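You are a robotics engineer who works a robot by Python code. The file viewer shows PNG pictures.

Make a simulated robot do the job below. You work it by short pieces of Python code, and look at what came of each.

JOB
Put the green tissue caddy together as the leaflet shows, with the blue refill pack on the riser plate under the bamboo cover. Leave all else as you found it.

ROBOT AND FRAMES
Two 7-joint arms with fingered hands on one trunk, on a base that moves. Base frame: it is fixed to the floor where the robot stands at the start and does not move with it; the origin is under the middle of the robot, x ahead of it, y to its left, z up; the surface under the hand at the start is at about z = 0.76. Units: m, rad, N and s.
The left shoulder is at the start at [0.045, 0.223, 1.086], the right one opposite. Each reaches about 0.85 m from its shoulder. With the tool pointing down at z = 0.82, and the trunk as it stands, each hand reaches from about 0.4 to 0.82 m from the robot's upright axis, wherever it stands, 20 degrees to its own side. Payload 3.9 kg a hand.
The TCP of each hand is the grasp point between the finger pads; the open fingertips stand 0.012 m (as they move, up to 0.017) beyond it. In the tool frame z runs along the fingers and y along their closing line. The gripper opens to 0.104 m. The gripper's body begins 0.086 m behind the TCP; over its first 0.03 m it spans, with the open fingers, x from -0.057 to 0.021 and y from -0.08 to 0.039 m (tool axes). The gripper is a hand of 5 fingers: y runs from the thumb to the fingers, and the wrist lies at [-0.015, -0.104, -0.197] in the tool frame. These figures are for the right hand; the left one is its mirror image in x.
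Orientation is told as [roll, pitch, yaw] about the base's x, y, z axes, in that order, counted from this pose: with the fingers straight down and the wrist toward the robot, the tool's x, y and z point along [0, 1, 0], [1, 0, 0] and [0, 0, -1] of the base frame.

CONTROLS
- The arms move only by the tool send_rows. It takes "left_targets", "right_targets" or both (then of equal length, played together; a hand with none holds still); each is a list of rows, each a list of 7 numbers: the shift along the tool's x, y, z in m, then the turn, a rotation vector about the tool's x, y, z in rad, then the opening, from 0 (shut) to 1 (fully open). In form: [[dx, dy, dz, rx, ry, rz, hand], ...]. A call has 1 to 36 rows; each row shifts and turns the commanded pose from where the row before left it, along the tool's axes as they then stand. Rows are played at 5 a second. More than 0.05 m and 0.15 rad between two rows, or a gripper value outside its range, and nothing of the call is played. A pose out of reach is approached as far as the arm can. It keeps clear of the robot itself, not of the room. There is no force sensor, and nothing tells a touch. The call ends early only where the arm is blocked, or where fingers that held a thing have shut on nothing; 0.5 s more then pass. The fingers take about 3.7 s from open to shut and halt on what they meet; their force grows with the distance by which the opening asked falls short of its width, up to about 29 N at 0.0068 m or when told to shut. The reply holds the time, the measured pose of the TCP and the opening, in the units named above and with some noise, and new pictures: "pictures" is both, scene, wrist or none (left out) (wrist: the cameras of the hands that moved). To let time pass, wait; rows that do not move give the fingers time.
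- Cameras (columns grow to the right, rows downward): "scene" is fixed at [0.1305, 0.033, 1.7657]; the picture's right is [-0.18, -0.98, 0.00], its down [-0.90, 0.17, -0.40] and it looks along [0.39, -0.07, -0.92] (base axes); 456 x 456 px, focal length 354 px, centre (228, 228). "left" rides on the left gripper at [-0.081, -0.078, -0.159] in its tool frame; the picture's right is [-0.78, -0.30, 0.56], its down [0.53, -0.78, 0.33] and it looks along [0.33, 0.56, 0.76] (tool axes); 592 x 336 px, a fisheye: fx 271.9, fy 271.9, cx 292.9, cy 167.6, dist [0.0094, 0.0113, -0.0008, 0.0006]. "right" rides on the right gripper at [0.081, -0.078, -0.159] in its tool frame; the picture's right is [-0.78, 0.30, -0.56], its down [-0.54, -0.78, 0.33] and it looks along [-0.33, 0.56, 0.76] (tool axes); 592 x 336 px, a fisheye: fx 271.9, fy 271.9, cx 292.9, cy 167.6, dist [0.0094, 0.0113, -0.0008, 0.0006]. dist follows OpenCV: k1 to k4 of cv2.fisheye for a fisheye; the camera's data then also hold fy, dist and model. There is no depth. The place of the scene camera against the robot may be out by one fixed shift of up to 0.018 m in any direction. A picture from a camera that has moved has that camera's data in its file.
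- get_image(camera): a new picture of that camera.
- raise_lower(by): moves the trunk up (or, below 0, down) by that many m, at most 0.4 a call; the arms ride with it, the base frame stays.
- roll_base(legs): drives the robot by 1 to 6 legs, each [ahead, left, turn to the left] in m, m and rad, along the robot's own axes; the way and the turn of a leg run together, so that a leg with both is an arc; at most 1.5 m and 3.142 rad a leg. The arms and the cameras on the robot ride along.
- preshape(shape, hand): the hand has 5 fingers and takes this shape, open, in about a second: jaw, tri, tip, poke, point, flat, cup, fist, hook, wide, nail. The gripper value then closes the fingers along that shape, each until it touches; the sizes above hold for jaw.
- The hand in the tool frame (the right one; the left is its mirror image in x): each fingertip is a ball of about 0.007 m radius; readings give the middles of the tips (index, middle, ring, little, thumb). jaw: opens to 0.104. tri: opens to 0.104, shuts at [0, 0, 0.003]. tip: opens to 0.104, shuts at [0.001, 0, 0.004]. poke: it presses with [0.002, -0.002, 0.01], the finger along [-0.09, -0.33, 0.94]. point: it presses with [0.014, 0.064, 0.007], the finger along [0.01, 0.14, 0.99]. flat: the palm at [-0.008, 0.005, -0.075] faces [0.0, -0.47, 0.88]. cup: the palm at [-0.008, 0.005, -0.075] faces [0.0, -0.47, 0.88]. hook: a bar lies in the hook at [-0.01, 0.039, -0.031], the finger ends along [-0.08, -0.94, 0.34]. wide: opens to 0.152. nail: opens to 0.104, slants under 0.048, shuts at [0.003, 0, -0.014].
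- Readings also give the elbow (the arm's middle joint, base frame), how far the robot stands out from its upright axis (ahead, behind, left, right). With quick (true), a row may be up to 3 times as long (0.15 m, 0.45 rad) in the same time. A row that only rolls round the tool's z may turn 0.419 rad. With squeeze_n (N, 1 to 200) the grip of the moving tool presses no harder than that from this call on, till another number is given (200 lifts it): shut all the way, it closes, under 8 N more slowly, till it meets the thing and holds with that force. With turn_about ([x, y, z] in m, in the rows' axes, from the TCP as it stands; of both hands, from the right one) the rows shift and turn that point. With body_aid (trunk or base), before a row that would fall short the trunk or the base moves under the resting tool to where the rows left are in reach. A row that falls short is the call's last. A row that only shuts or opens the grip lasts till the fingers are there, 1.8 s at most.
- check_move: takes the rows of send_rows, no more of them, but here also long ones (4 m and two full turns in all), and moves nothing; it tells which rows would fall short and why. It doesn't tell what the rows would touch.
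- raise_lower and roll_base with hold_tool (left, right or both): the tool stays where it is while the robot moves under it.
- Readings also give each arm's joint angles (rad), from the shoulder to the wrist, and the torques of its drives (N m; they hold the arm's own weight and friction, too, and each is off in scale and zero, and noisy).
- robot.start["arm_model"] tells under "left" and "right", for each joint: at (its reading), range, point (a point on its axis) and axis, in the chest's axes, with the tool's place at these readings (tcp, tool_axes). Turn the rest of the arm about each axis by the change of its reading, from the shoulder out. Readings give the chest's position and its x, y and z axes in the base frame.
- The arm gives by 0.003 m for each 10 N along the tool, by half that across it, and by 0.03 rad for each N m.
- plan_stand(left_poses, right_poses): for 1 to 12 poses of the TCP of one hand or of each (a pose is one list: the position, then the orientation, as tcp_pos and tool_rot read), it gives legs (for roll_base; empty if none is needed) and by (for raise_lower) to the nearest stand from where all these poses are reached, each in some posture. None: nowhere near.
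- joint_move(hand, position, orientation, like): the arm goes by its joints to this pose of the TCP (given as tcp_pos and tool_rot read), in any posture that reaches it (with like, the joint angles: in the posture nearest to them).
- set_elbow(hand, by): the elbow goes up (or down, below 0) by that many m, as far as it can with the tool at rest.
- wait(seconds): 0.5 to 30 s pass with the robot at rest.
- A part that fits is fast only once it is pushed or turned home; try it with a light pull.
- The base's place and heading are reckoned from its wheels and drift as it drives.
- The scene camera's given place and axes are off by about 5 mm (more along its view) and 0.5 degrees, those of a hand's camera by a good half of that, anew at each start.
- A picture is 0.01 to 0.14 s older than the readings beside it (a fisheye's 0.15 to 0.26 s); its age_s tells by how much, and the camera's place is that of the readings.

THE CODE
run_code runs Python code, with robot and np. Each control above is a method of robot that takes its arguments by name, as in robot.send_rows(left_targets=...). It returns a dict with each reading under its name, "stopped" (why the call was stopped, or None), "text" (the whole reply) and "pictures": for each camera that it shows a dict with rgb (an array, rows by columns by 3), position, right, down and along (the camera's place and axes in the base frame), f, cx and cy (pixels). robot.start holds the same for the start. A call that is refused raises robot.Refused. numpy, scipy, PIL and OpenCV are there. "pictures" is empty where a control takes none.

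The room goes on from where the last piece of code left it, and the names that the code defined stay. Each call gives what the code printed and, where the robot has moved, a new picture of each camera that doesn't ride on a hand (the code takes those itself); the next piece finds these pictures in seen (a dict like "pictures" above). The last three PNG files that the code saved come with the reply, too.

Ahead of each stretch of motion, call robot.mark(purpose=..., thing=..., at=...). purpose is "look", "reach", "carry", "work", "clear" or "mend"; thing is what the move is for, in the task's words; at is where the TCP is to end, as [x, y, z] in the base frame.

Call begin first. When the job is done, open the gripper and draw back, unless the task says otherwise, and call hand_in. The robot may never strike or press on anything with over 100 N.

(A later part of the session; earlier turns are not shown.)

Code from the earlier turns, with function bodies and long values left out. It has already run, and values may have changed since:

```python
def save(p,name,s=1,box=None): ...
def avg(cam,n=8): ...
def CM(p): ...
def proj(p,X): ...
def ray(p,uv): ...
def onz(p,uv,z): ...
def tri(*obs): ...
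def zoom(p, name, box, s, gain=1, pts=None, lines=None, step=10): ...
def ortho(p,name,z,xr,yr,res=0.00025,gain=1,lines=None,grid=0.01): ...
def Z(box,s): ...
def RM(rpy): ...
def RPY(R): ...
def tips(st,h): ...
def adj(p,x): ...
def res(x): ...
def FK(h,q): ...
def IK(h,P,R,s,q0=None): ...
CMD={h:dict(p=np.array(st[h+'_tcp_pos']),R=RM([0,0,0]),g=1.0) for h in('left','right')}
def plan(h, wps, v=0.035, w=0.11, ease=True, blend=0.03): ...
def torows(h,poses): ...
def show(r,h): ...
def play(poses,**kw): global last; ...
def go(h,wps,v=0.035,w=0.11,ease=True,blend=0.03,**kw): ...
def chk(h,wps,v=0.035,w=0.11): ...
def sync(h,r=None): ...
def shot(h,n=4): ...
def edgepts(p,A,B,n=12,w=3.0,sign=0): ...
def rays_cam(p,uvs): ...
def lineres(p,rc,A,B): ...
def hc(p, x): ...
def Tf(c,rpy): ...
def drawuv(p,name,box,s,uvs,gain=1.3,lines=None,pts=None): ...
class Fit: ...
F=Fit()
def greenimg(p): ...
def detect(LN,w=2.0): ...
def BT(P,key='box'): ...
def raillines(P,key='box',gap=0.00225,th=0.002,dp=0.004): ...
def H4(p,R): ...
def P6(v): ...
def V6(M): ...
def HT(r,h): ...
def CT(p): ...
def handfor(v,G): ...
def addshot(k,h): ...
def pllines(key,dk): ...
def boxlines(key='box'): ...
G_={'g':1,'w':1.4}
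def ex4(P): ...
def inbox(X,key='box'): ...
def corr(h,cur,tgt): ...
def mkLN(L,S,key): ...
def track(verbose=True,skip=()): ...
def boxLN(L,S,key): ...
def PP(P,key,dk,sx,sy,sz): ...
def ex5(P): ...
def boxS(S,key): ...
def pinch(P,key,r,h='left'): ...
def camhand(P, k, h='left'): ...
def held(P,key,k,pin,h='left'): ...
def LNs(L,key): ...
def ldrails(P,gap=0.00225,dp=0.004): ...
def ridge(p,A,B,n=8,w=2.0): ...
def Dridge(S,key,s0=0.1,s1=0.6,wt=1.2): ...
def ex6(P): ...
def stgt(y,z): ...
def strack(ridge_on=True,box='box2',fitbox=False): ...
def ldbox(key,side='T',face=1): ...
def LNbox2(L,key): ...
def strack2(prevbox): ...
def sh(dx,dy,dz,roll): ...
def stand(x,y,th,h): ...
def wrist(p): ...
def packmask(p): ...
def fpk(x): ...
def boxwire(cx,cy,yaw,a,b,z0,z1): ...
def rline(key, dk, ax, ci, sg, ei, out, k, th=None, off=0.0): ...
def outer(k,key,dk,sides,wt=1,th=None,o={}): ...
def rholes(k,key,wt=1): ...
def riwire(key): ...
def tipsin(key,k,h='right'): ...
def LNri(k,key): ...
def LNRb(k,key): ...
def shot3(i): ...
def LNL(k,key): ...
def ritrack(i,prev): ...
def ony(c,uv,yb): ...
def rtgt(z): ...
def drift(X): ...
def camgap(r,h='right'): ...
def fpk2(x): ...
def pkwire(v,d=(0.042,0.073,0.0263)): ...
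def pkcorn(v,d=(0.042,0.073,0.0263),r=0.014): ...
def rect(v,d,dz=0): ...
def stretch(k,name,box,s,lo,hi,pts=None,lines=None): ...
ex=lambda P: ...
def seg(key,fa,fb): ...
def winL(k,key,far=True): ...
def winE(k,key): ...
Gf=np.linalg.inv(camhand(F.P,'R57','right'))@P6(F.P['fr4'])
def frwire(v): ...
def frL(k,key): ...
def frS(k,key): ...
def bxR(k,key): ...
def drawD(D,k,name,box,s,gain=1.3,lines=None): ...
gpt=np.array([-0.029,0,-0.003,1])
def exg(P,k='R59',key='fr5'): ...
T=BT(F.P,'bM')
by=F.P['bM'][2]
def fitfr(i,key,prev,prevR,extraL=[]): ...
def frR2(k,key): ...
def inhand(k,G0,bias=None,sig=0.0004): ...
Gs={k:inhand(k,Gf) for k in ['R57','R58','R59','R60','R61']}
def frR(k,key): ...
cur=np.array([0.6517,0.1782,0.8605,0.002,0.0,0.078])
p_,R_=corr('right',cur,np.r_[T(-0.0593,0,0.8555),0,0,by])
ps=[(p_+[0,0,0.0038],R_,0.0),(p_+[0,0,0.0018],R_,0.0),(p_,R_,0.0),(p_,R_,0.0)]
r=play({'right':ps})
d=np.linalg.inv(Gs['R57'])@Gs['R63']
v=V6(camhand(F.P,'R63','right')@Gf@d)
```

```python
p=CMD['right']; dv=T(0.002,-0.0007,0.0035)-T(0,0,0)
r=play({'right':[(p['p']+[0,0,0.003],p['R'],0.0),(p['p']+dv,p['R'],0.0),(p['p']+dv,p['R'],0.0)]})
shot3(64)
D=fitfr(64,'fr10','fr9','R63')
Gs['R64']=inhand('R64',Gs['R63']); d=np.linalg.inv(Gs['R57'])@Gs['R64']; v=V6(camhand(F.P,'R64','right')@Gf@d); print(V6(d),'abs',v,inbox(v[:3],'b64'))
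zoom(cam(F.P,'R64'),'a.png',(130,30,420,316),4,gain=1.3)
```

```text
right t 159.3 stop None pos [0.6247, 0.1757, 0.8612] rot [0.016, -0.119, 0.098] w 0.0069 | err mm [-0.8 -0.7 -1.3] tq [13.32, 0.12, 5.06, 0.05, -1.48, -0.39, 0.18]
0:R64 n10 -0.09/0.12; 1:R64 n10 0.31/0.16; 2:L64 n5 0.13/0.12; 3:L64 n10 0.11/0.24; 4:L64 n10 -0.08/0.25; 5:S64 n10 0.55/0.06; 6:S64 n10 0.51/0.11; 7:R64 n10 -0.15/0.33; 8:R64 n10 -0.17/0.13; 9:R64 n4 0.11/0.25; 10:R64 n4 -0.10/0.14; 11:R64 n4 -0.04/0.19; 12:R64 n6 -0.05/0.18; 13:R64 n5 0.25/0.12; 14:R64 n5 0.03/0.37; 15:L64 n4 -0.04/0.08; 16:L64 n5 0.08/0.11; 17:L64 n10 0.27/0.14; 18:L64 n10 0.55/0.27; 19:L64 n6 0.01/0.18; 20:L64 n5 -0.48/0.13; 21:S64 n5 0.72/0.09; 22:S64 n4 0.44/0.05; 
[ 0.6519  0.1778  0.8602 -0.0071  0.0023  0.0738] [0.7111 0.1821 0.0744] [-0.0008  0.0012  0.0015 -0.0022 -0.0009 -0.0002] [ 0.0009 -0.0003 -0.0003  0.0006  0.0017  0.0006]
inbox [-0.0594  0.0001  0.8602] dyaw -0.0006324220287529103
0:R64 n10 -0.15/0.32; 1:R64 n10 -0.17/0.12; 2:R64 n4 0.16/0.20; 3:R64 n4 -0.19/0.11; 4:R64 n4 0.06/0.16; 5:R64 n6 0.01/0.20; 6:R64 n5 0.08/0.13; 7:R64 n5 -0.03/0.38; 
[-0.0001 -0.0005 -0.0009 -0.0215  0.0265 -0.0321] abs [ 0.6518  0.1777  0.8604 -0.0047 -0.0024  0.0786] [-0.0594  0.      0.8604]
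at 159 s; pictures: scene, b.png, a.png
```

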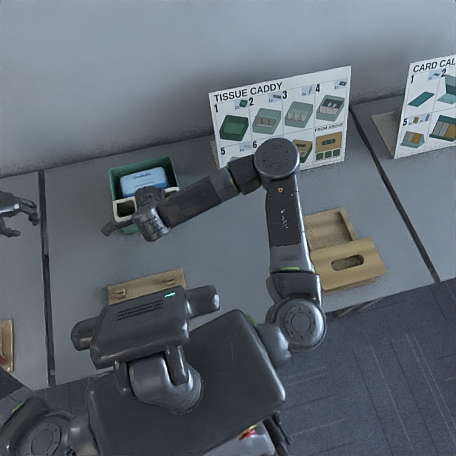

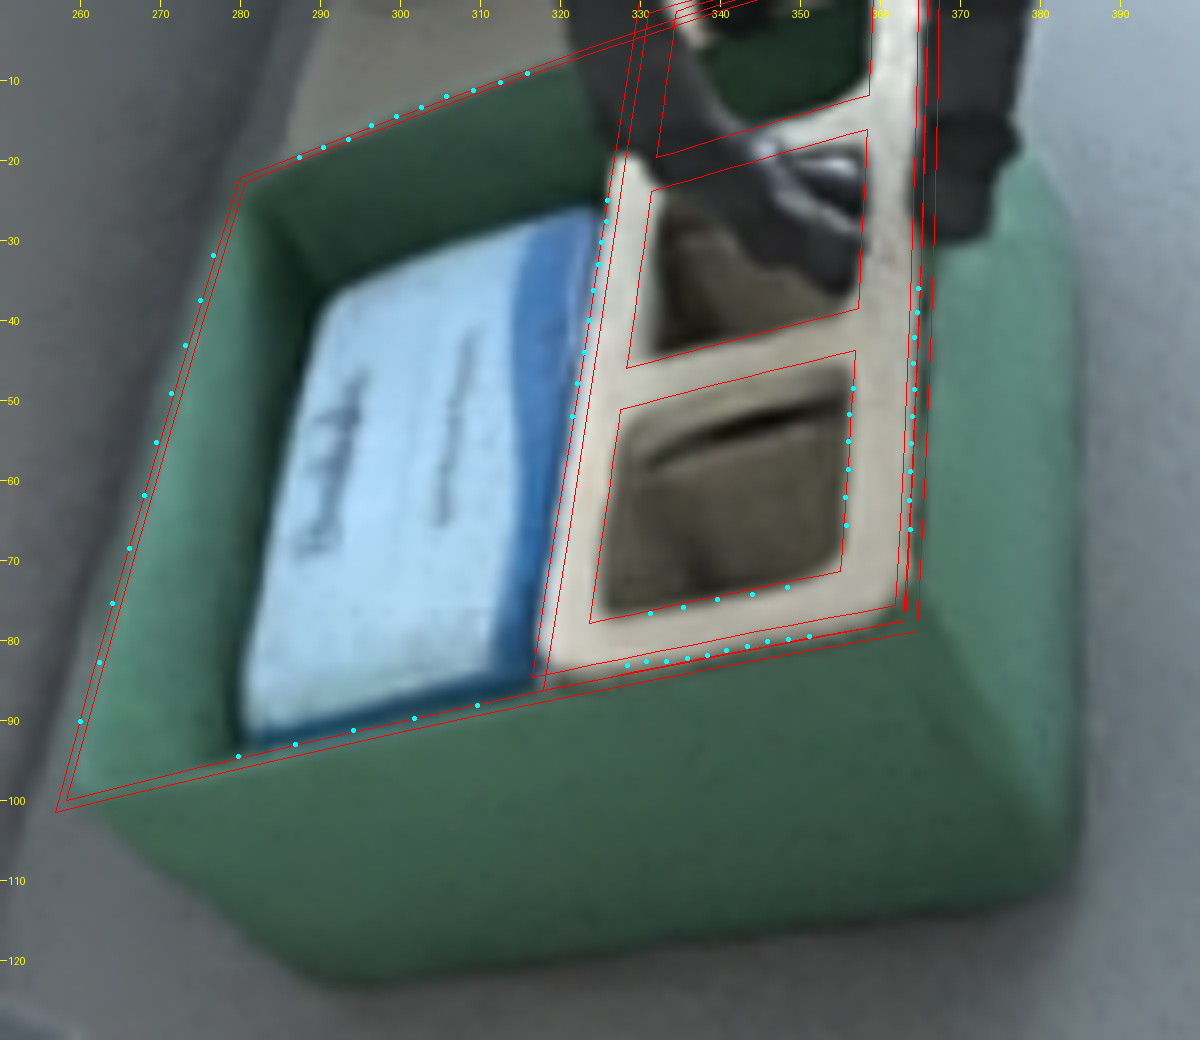

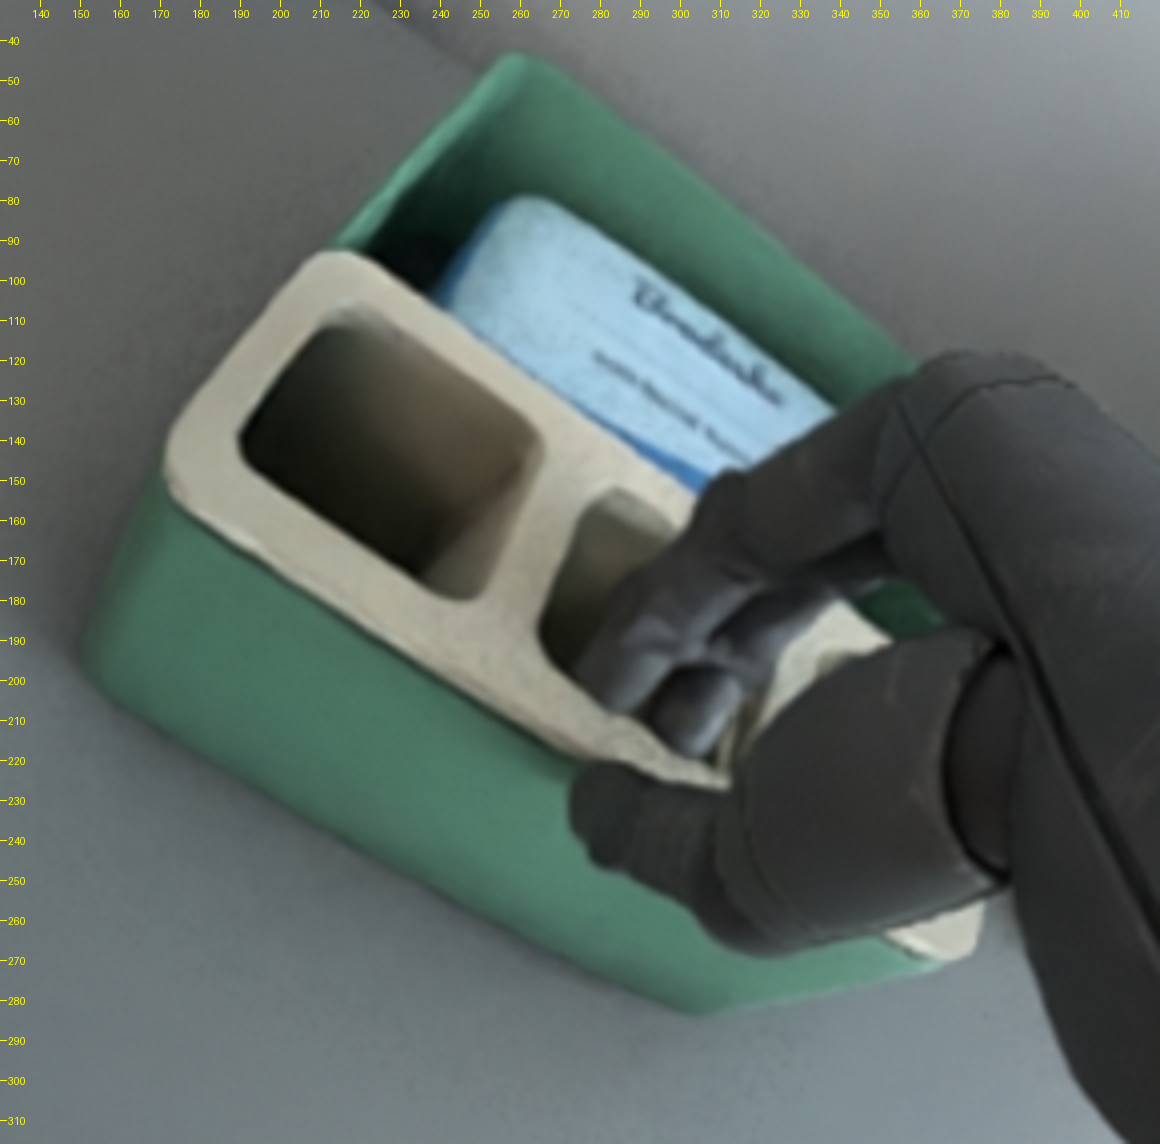

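```python
p=CMD['right']
robot.mark(purpose='clear',thing='white three-window frame',at=[float(x) for x in p['p']])
r=play({'right':[(p['p'],p['R'],0.2)]*3}); print(r['right_fingertips'])
shot3(65)
def fitfree(i,key,prev,Lf,bprev):
    Rk,Lk,Sk='R%d'%i,'L%d'%i,'S%d'%i
    F.add(key,F.P[prev].copy(),[.003,.003,.003,.02,.04,.02])
    bk='b%d'%i; F.add(bk,F.P[bprev].copy(),[.001,.001,.003])
    L=bxR(Rk,bk)[4:]+[(Lk,boxline('L','t',1,bk),.45,.75,1,{'n':5}),(Lk,boxline('B','t',0,bk),.15,.88,1,G_),(Lk,boxline('R','t',0,bk),.55,.9,1,G_),(Sk,boxline('L','t',0,bk),.5,.88,1,G_),(Sk,boxline('B','t',0,bk),.12,.88,1,G_)]
    L+=Lf(Rk,Lk,Sk,key)
    for w in (3.5,2,1.5):
        D=detect(L,w); F.solve(mkres(D),[key,bk,'n'+Rk,'n'+Lk])
    report(D); print(F.P[key],F.P[bk],F.P['n'+Rk],F.P['n'+Lk]); print('inbox',inbox(F.P[key][:3],bk),'dyaw',F.P[key][5]-F.P[bk][2])
    return D
D=fitfree(65,'fr11','fr10',lambda R,L,S,k:frR(R,k)+frL(L,k)+frS(S,k)[:2],'b64')
zoom(cam(F.P,'R65'),'a.png',(130,30,420,316),4,gain=1.3)
drawD(D,'R65','b.png',(130,30,420,316),4,lines=frwire(F.P['fr11'])+boxlines('b65'))
zoom(cam(F.P,'L65'),'c.png',(250,0,400,130),8,gain=1.3)
```

```text
right t 161.1 stop None pos [0.6258, 0.175, 0.8603] rot [0.016, -0.12, 0.099] w 0.0214 | err mm [ 0.3 -1.4 -2.2] tq [14.69, -0.33, 5.83, 0.6, -1.14, -0.26, 0.12]
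[[0.0089, 0.017, 0.0045], [-0.0093, 0.0179, 0.0044], [-0.0252, -0.0079, -0.0557], [-0.0366, -0.0082, -0.0619], [0.0005, -0.0194, 0.0029]]
0:R65 n10 -0.13/0.13; 1:R65 n10 0.14/0.13; 2:L65 n5 0.13/0.10; 3:L65 n10 -0.06/0.22; 4:L65 n10 0.02/0.12; 5:S65 n10 0.41/0.06; 6:S65 n10 0.30/0.12; 7:R65 n9 -0.09/0.54; 8:R65 n10 -0.07/0.19; 9:R65 n4 0.08/0.13; 10:R65 n3 -0.11/0.24; 11:R65 n4 -0.14/0.75; 12:R65 n6 0.07/0.07; 13:R65 n5 0.20/0.08; 14:R65 n5 -0.01/0.25; 15:L65 n4 -0.07/0.07; 16:L65 n5 0.06/0.08; 17:L65 n10 0.23/0.16; 18:L65 n9 0.68/0.32; 19:L65 n6 -0.08/0.10; 20:L65 n5 -0.50/0.13; 21:S65 n5 0.64/0.09; 22:S65 n4 0.41/0.07; 
[ 0.6523  0.1775  0.8603 -0.006   0.0002  0.0736] [0.7121 0.1818 0.0746] [-0.0002  0.0011  0.001  -0.0018 -0.0001 -0.    ] [-0.0002 -0.0001 -0.0001  0.0001 -0.0003 -0.0002]
inbox [-0.06    0.0002  0.8603] dyaw -0.0010302591636243558
at 161 s; pictures: scene, a.png, b.png, c.png
```

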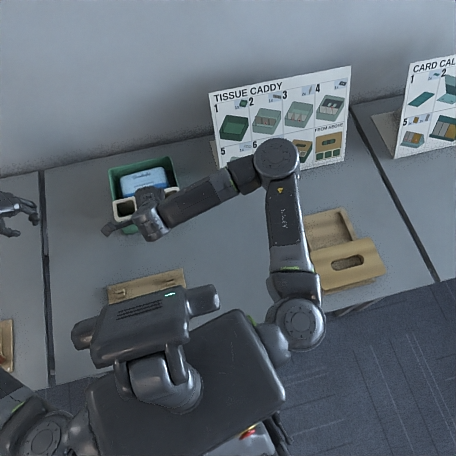

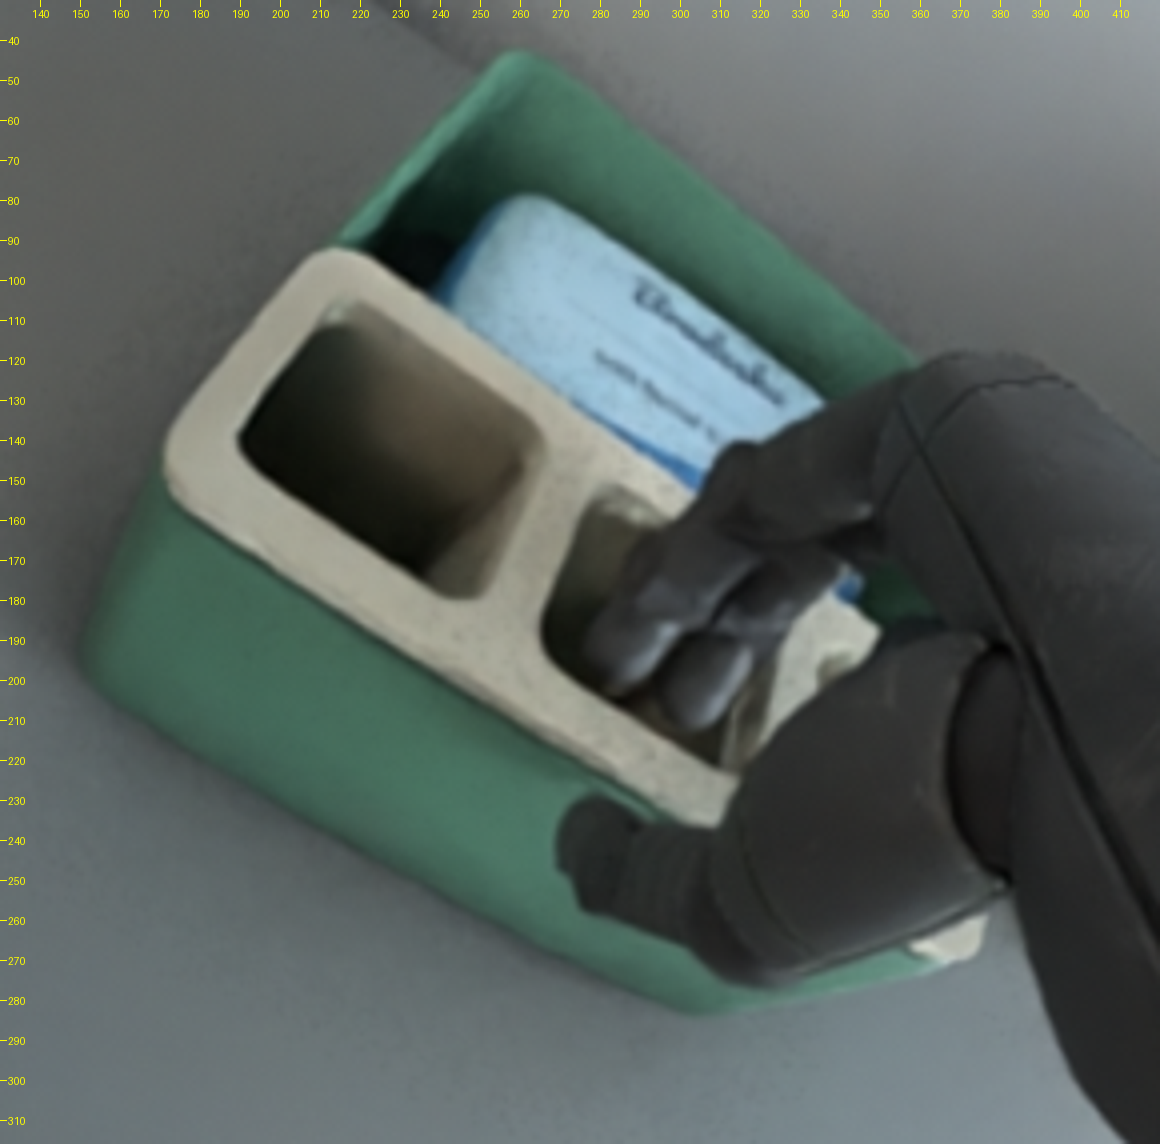

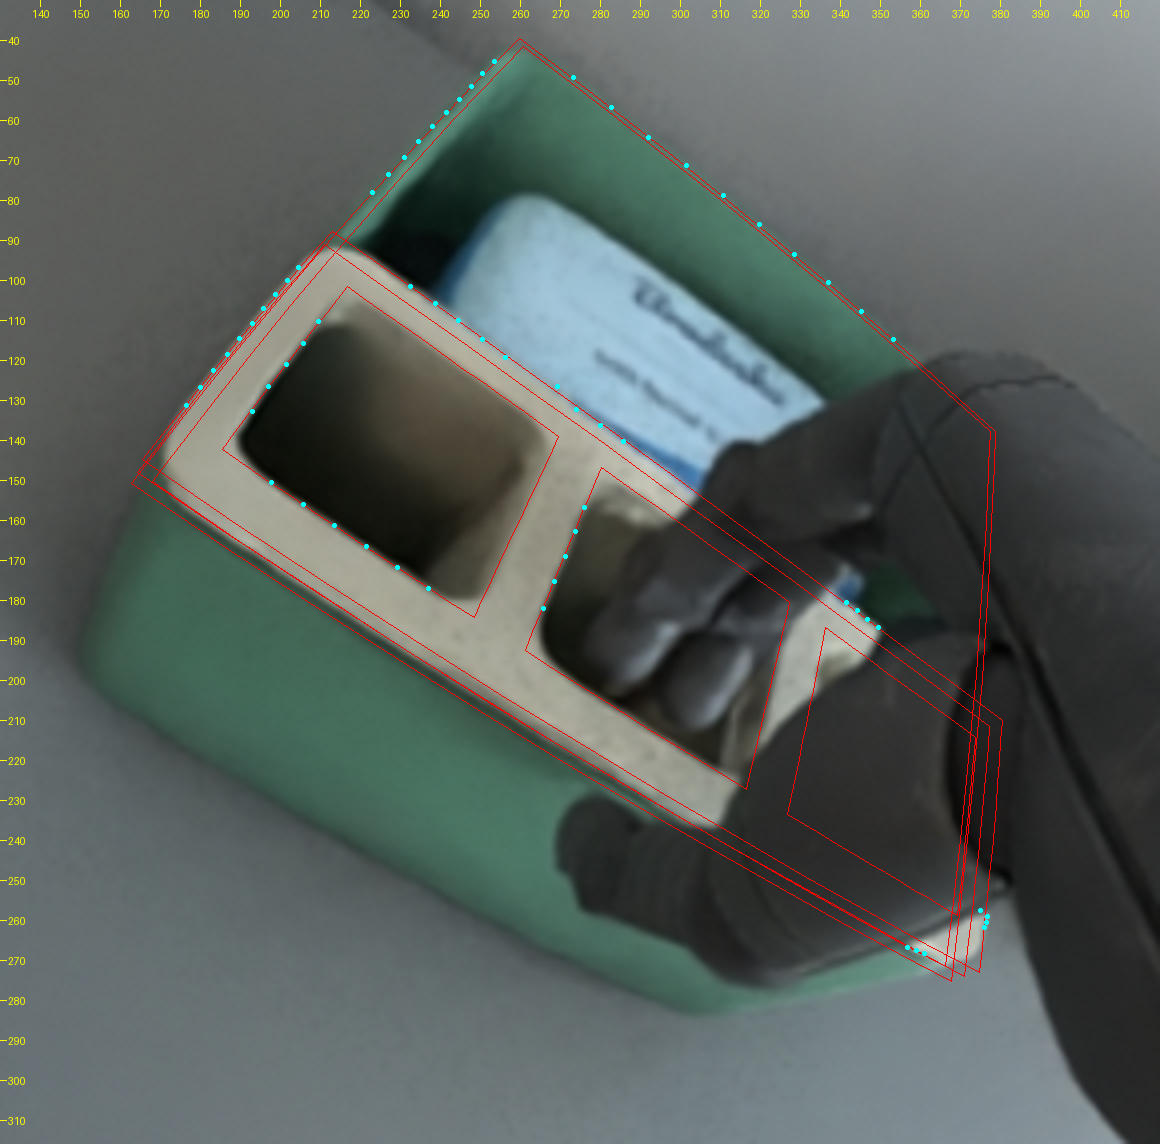

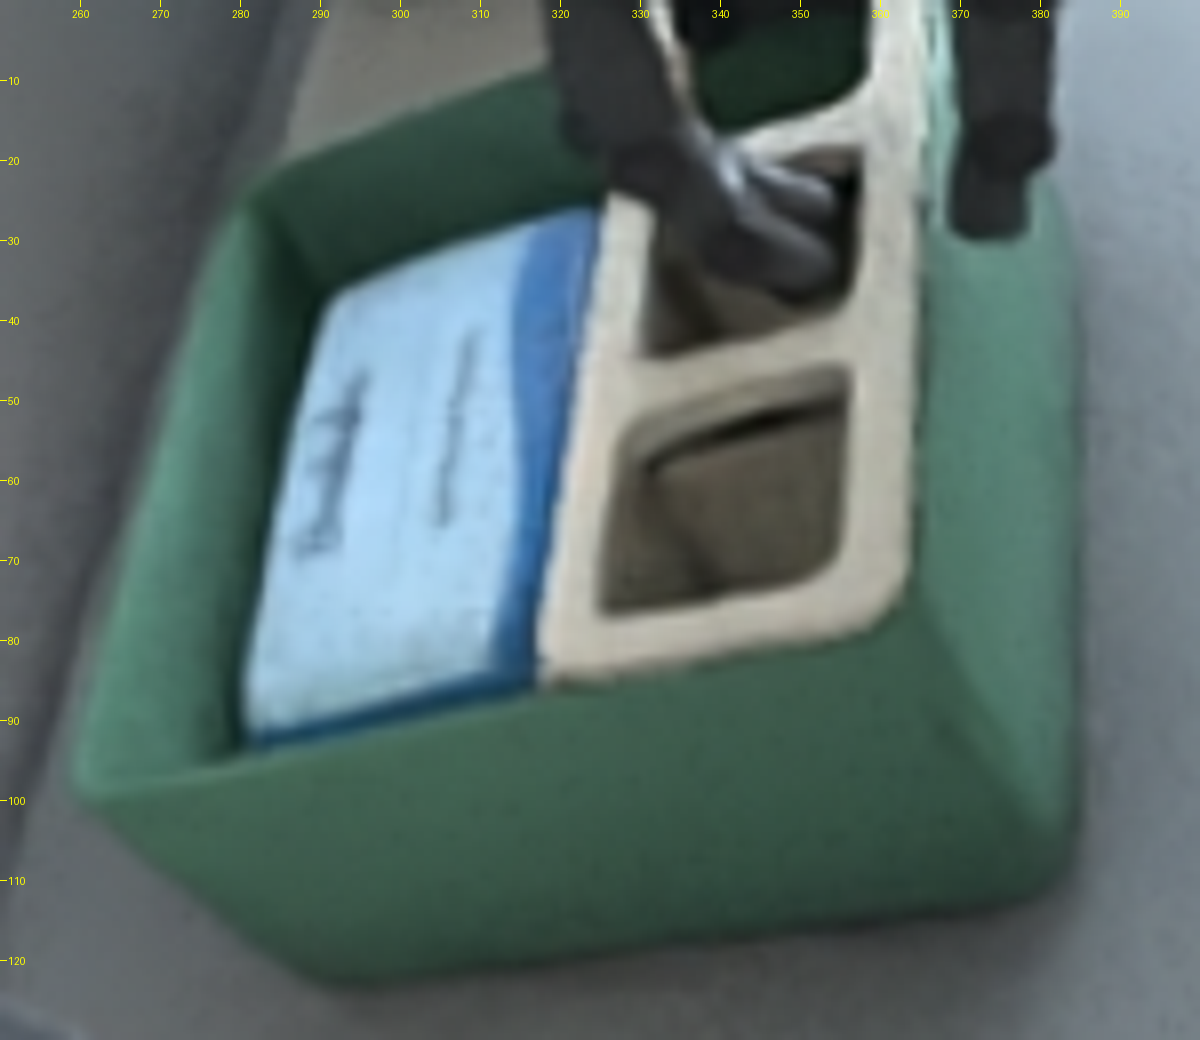

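```python
F.P['bM']=F.P['b65'].copy(); T=BT(F.P,'bM'); by=F.P['bM'][2]
c0=F.P['fr11'][:3]; p=CMD['right']['p']
tp=np.array([c0[0]+0.0005,c0[1]+0.001,0.8735])
robot.mark(purpose='work',thing='white three-window frame',at=[float(tp[0]),float(tp[1]),0.867])
ps=plan('right',[(p+[0.004,0,0.02],[0.01,-0.09,0.09],0.34),(tp+[0,0,0.009],[0,-0.025,by],0.42),(tp,None,0.42)],v=0.011,blend=0.004)
r=play({'right':ps+[ps[-1]]},squeeze_n=200)
M=P6(F.P['fr11'])
print(np.round([(np.linalg.inv(M)@np.r_[x,1])[:3] for x in tips(r,'right')],4), r['right_fingertips'])
shot3(66)
zoom(cam(F.P,'R66'),'a.png',(130,50,420,336),4,gain=1.3)
zoom(cam(F.P,'L66'),'c.png',(250,0,400,130),8,gain=1.3)
```

```text
right t 162.9 stop None pos [0.6541, 0.1781, 0.8719] rot [-0.002, -0.025, 0.072] w 0.0428 | err mm [ 1.3 -0.4 -1.6] tq [14.06, -0.58, 5.21, 0.74, -0.92, -0.14, 0.15]
[[ 0.031   0.0095  0.0081]
 [ 0.0312 -0.0084  0.0081]
 [-0.007  -0.0248  0.0661]
 [-0.0081 -0.0356  0.0738]
 [-0.0275  0.0007  0.0077]] [[0.0092, 0.029, 0.0042], [-0.0087, 0.0292, 0.0042], [-0.025, -0.0075, -0.0548], [-0.0357, -0.0083, -0.0626], [0.0003, -0.0295, 0.0031]]
at 163 s; pictures: scene, a.png, c.png
```

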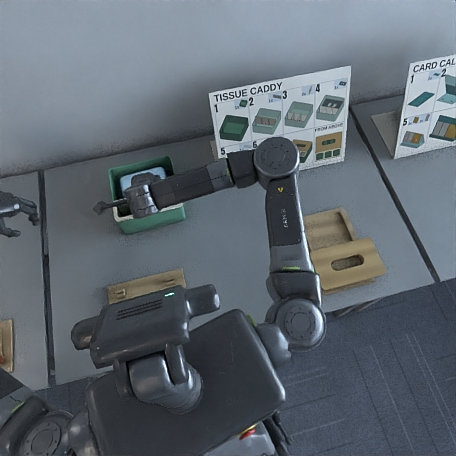

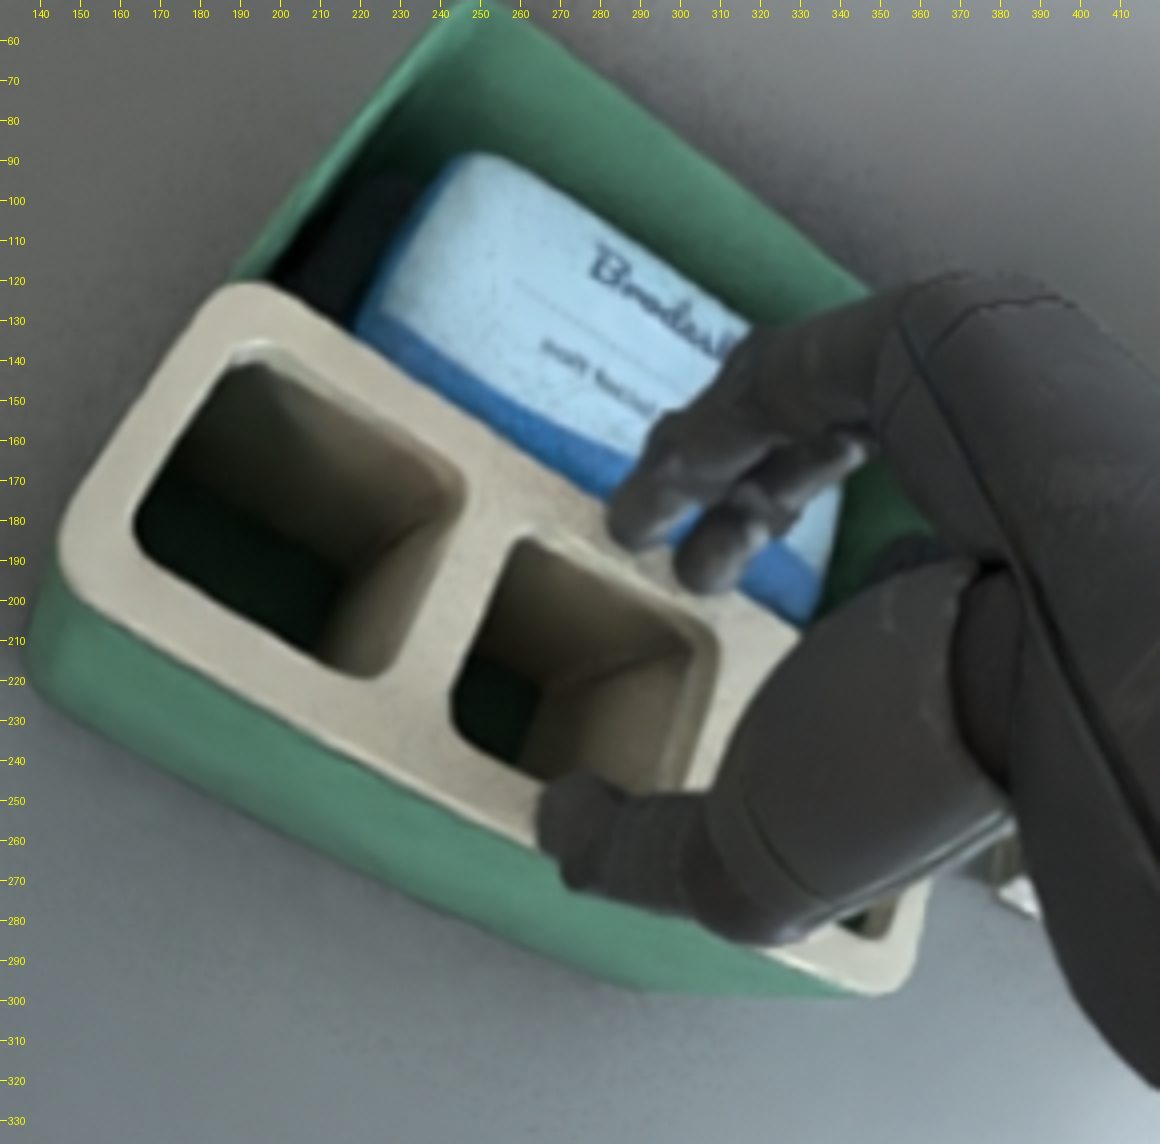

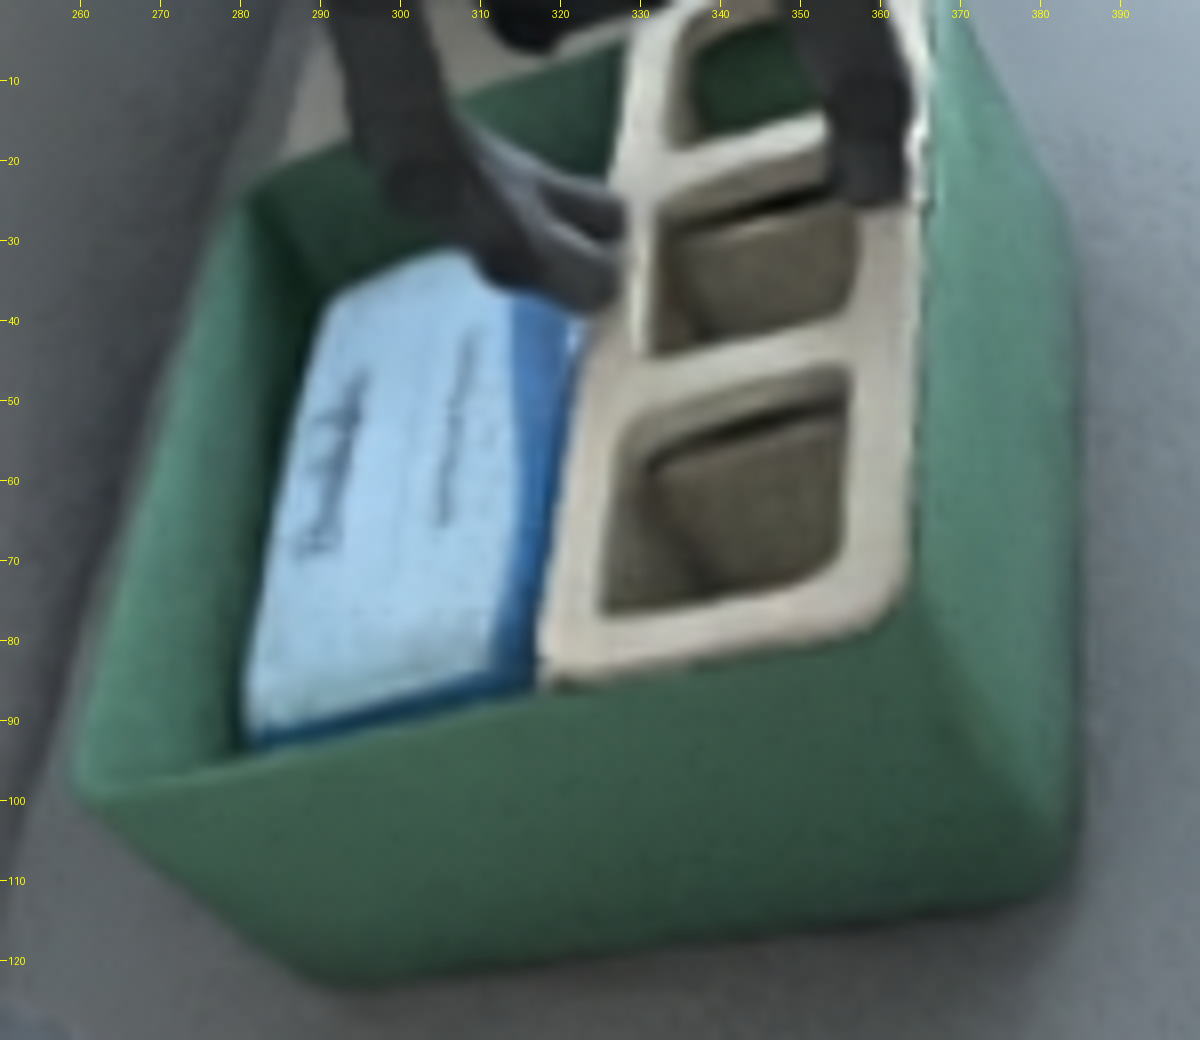

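```python
p=CMD['right']; p0=p['p']+[-0.0015,0,0]
r=play({'right':[(p0+[0,0,-d],p['R'],0.42) for d in (0.001,0.0035,0.006,0.008,0.0095,0.0095)]})
print(np.round([(np.linalg.inv(M)@np.r_[x,1])[:3] for x in tips(r,'right')],4), r['right_fingertips'])
shot3(67)
def frR3(k,key): return outer(k,key,'fd',[('+x',.62,.9),('+y',.2,.8)])+outer(k,key,'fd',[('+x',.27,.34),('-x',.07,.2),('-y',.18,.4)],wt=1.3,o={'n':4})+winL(k,key,far=False)+winE(k,key)
def frL3(k,key): return outer(k,key,'fd',[('+x',.58,.9)],o={'n':6})+outer(k,key,'fd',[('+x',.2,.36)],o={'n':4})+outer(k,key,'fd',[('-x',.6,.9),('+y',.25,.75)],wt=.5)+winL(k,key,far=False)[:1]+winE(k,key)
D=fitfree(66,'fr12','fr11',lambda R,L,S,k:frR3(R,k)+frL3(L,k),'b65')
D=fitfree(67,'fr13','fr12',lambda R,L,S,k:frR3(R,k)+frL3(L,k),'b66')
zoom(cam(F.P,'R67'),'a.png',(130,50,420,336),4,gain=1.3)
zoom(cam(F.P,'L67'),'c.png',(250,0,400,130),8,gain=1.3)
```

```text
right t 164.5 stop None pos [0.6524, 0.178, 0.8711] rot [0.006, -0.018, 0.073] w 0.0437 | err mm [ 1.1 -0.5  7.1] tq [6.74, -0.45, 1.84, 1.23, 1.35, 0.09, 0.01]
[[ 0.0292  0.0096  0.0072]
 [ 0.0294 -0.0083  0.007 ]
 [-0.0083 -0.0252  0.0651]
 [-0.0093 -0.036   0.0728]
 [-0.0286 -0.0001  0.0075]] [[0.0092, 0.029, 0.0042], [-0.0087, 0.0292, 0.0042], [-0.025, -0.0075, -0.0548], [-0.0357, -0.0083, -0.0626], [-0.0006, -0.0288, 0.0027]]
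0:R66 n10 -0.10/0.16; 1:R66 n9 -0.08/0.21; 2:L66 n5 0.21/0.12; 3:L66 n10 0.03/0.24; 4:L66 n6 -0.28/0.40; 5:S66 n10 0.40/0.09; 6:S66 n10 0.25/0.10; 7:R66 n10 -0.04/0.14; 8:R66 n10 -0.03/0.20; 9:R66 n4 0.08/0.19; 10:R66 n4 -0.03/0.11; 11:R66 n4 -0.01/0.13; 12:R66 n6 0.06/0.11; 13:R66 n5 0.04/0.14; 14:R66 n5 0.02/0.14; 15:L66 n6 0.02/0.25; 16:L66 n3 -0.16/0.12; 17:L66 n10 0.11/0.20; 18:L66 n8 0.93/0.32; 19:L66 n6 -0.09/0.15; 20:L66 n5 -0.39/0.09; 
[ 0.6528  0.1773  0.86   -0.0054 -0.0037  0.0765] [0.7124 0.1816 0.0752] [ 0.0009  0.0004  0.0002 -0.0004  0.001   0.0003] [-0.0004 -0.     -0.0001  0.0004 -0.0006 -0.0003]
inbox [-0.0598  0.0002  0.86  ] dyaw 0.0012994692360758925
0:R67 n10 -0.15/0.19; 1:R67 n9 0.03/0.19; 2:L67 n5 0.20/0.27; 3:L67 n10 -0.04/0.25; 4:L67 n7 -0.01/0.09; 5:S67 n10 0.37/0.08; 6:S67 n10 0.16/0.13; 7:R67 n10 0.03/0.10; 8:R67 n10 0.03/0.13; 9:R67 n4 -0.05/0.18; 10:R67 n4 -0.00/0.20; 11:R67 n4 0.00/0.16; 12:R67 n6 -0.01/0.09; 13:R67 n5 0.21/0.14; 14:R67 n5 -0.18/0.19; 15:L67 n6 0.15/0.34; 16:L67 n4 -0.13/0.12; 17:L67 n10 -0.09/0.25; 18:L67 n10 0.17/0.39; 19:L67 n6 0.01/0.11; 20:L67 n5 -0.31/0.09; 
[ 0.6518  0.1776  0.8595 -0.0078 -0.0068  0.0746] [0.7127 0.1817 0.0755] [ 0.0004  0.0008  0.0009 -0.001   0.0006  0.0003] [-0.0003 -0.0003 -0.0001  0.0003 -0.0005 -0.0004]
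inbox [-0.061   0.0005  0.8595] dyaw -0.0008681455636313506
at 165 s; pictures: scene, a.png, c.png
```

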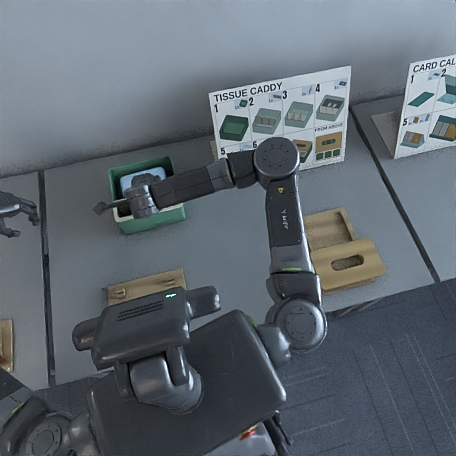

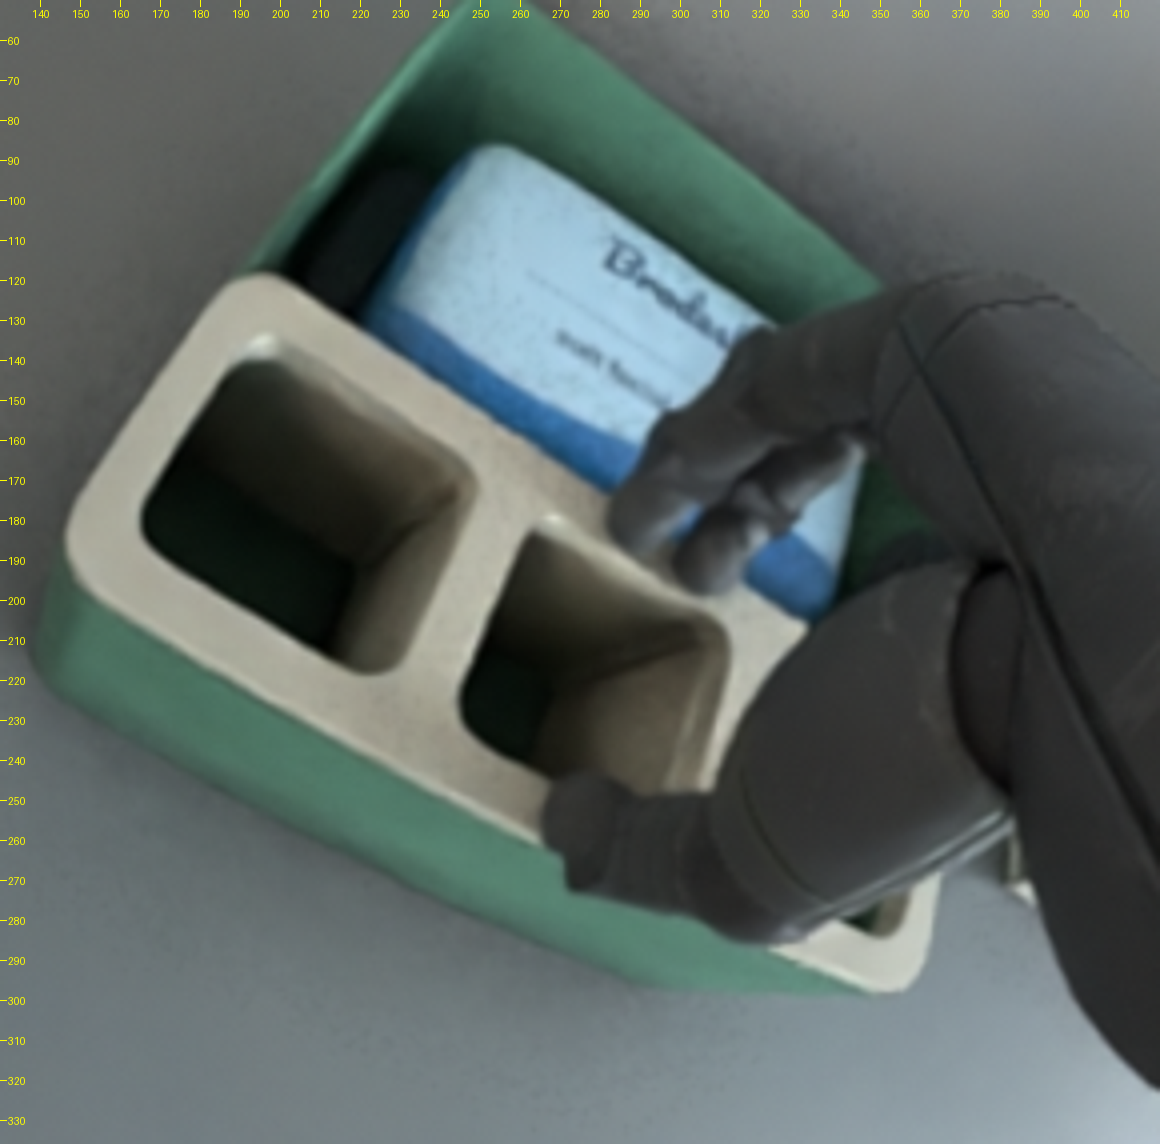

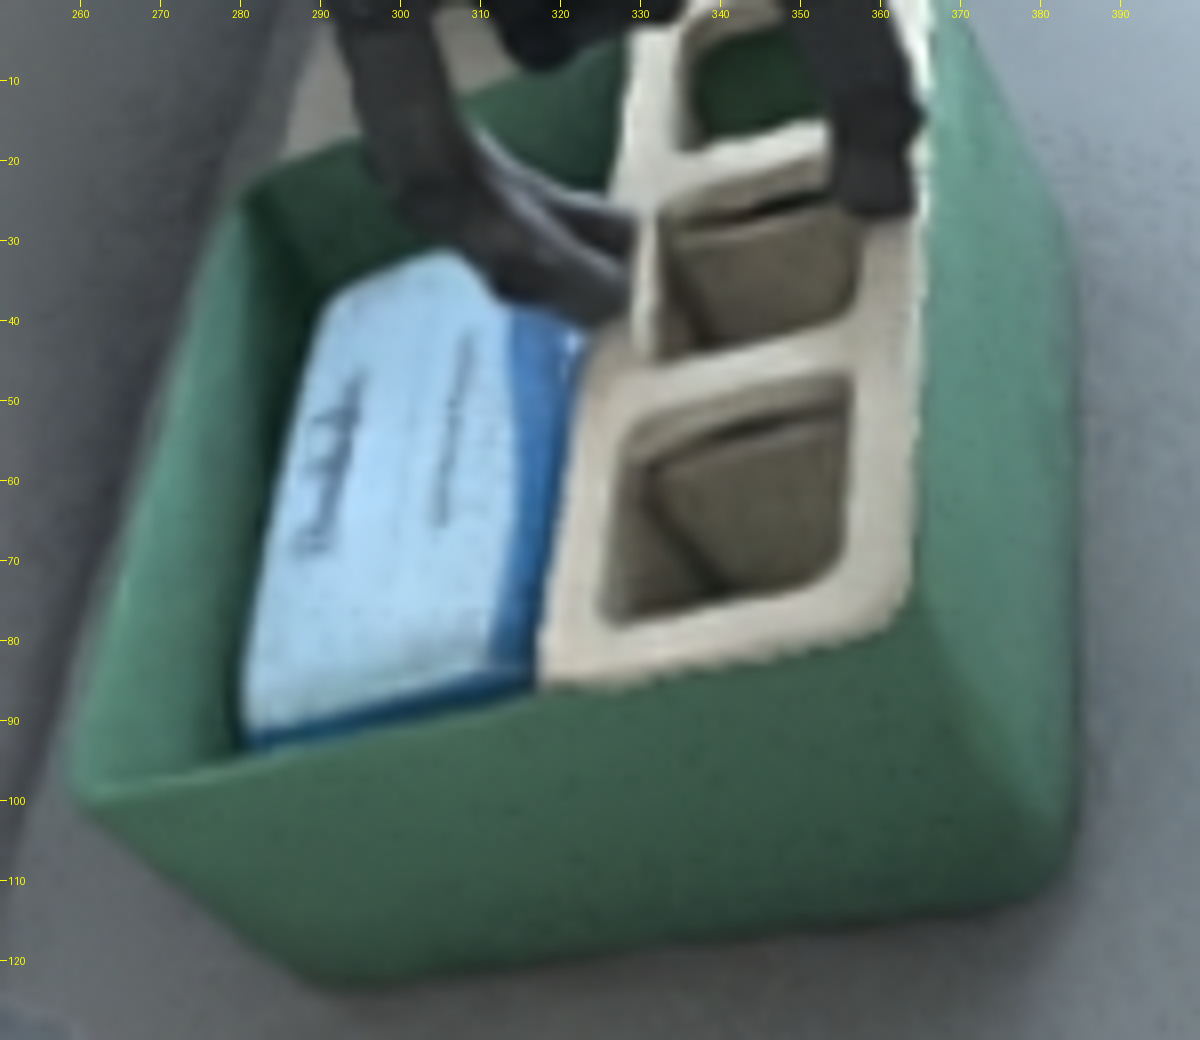

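```python
p=CMD['right']
r=play({'right':[(p0+[0,0,-d],p['R'],0.42) for d in (0.006,0.002)]})
for k in ['R31','R32']:
    zoom(cam(F.P,k),k+'.png',(200,100,592,336),3,gain=1.4,step=20,lines=rect(F.P['fr2'],F.P['fd']))
zoom(cam(F.P,'R46'),'c.png',(70,0,370,170),4,gain=1.3)
```

```text
right t 165.6 stop None pos [0.6523, 0.1778, 0.8703] rot [-0.002, -0.022, 0.073] w 0.0452 | err mm [ 1.  -0.7 -1.2] tq [13.79, -0.67, 4.89, 1.27, -0.61, -0.05, 0.17]
at 166 s; pictures: scene, R31.png, R32.png, c.png
```

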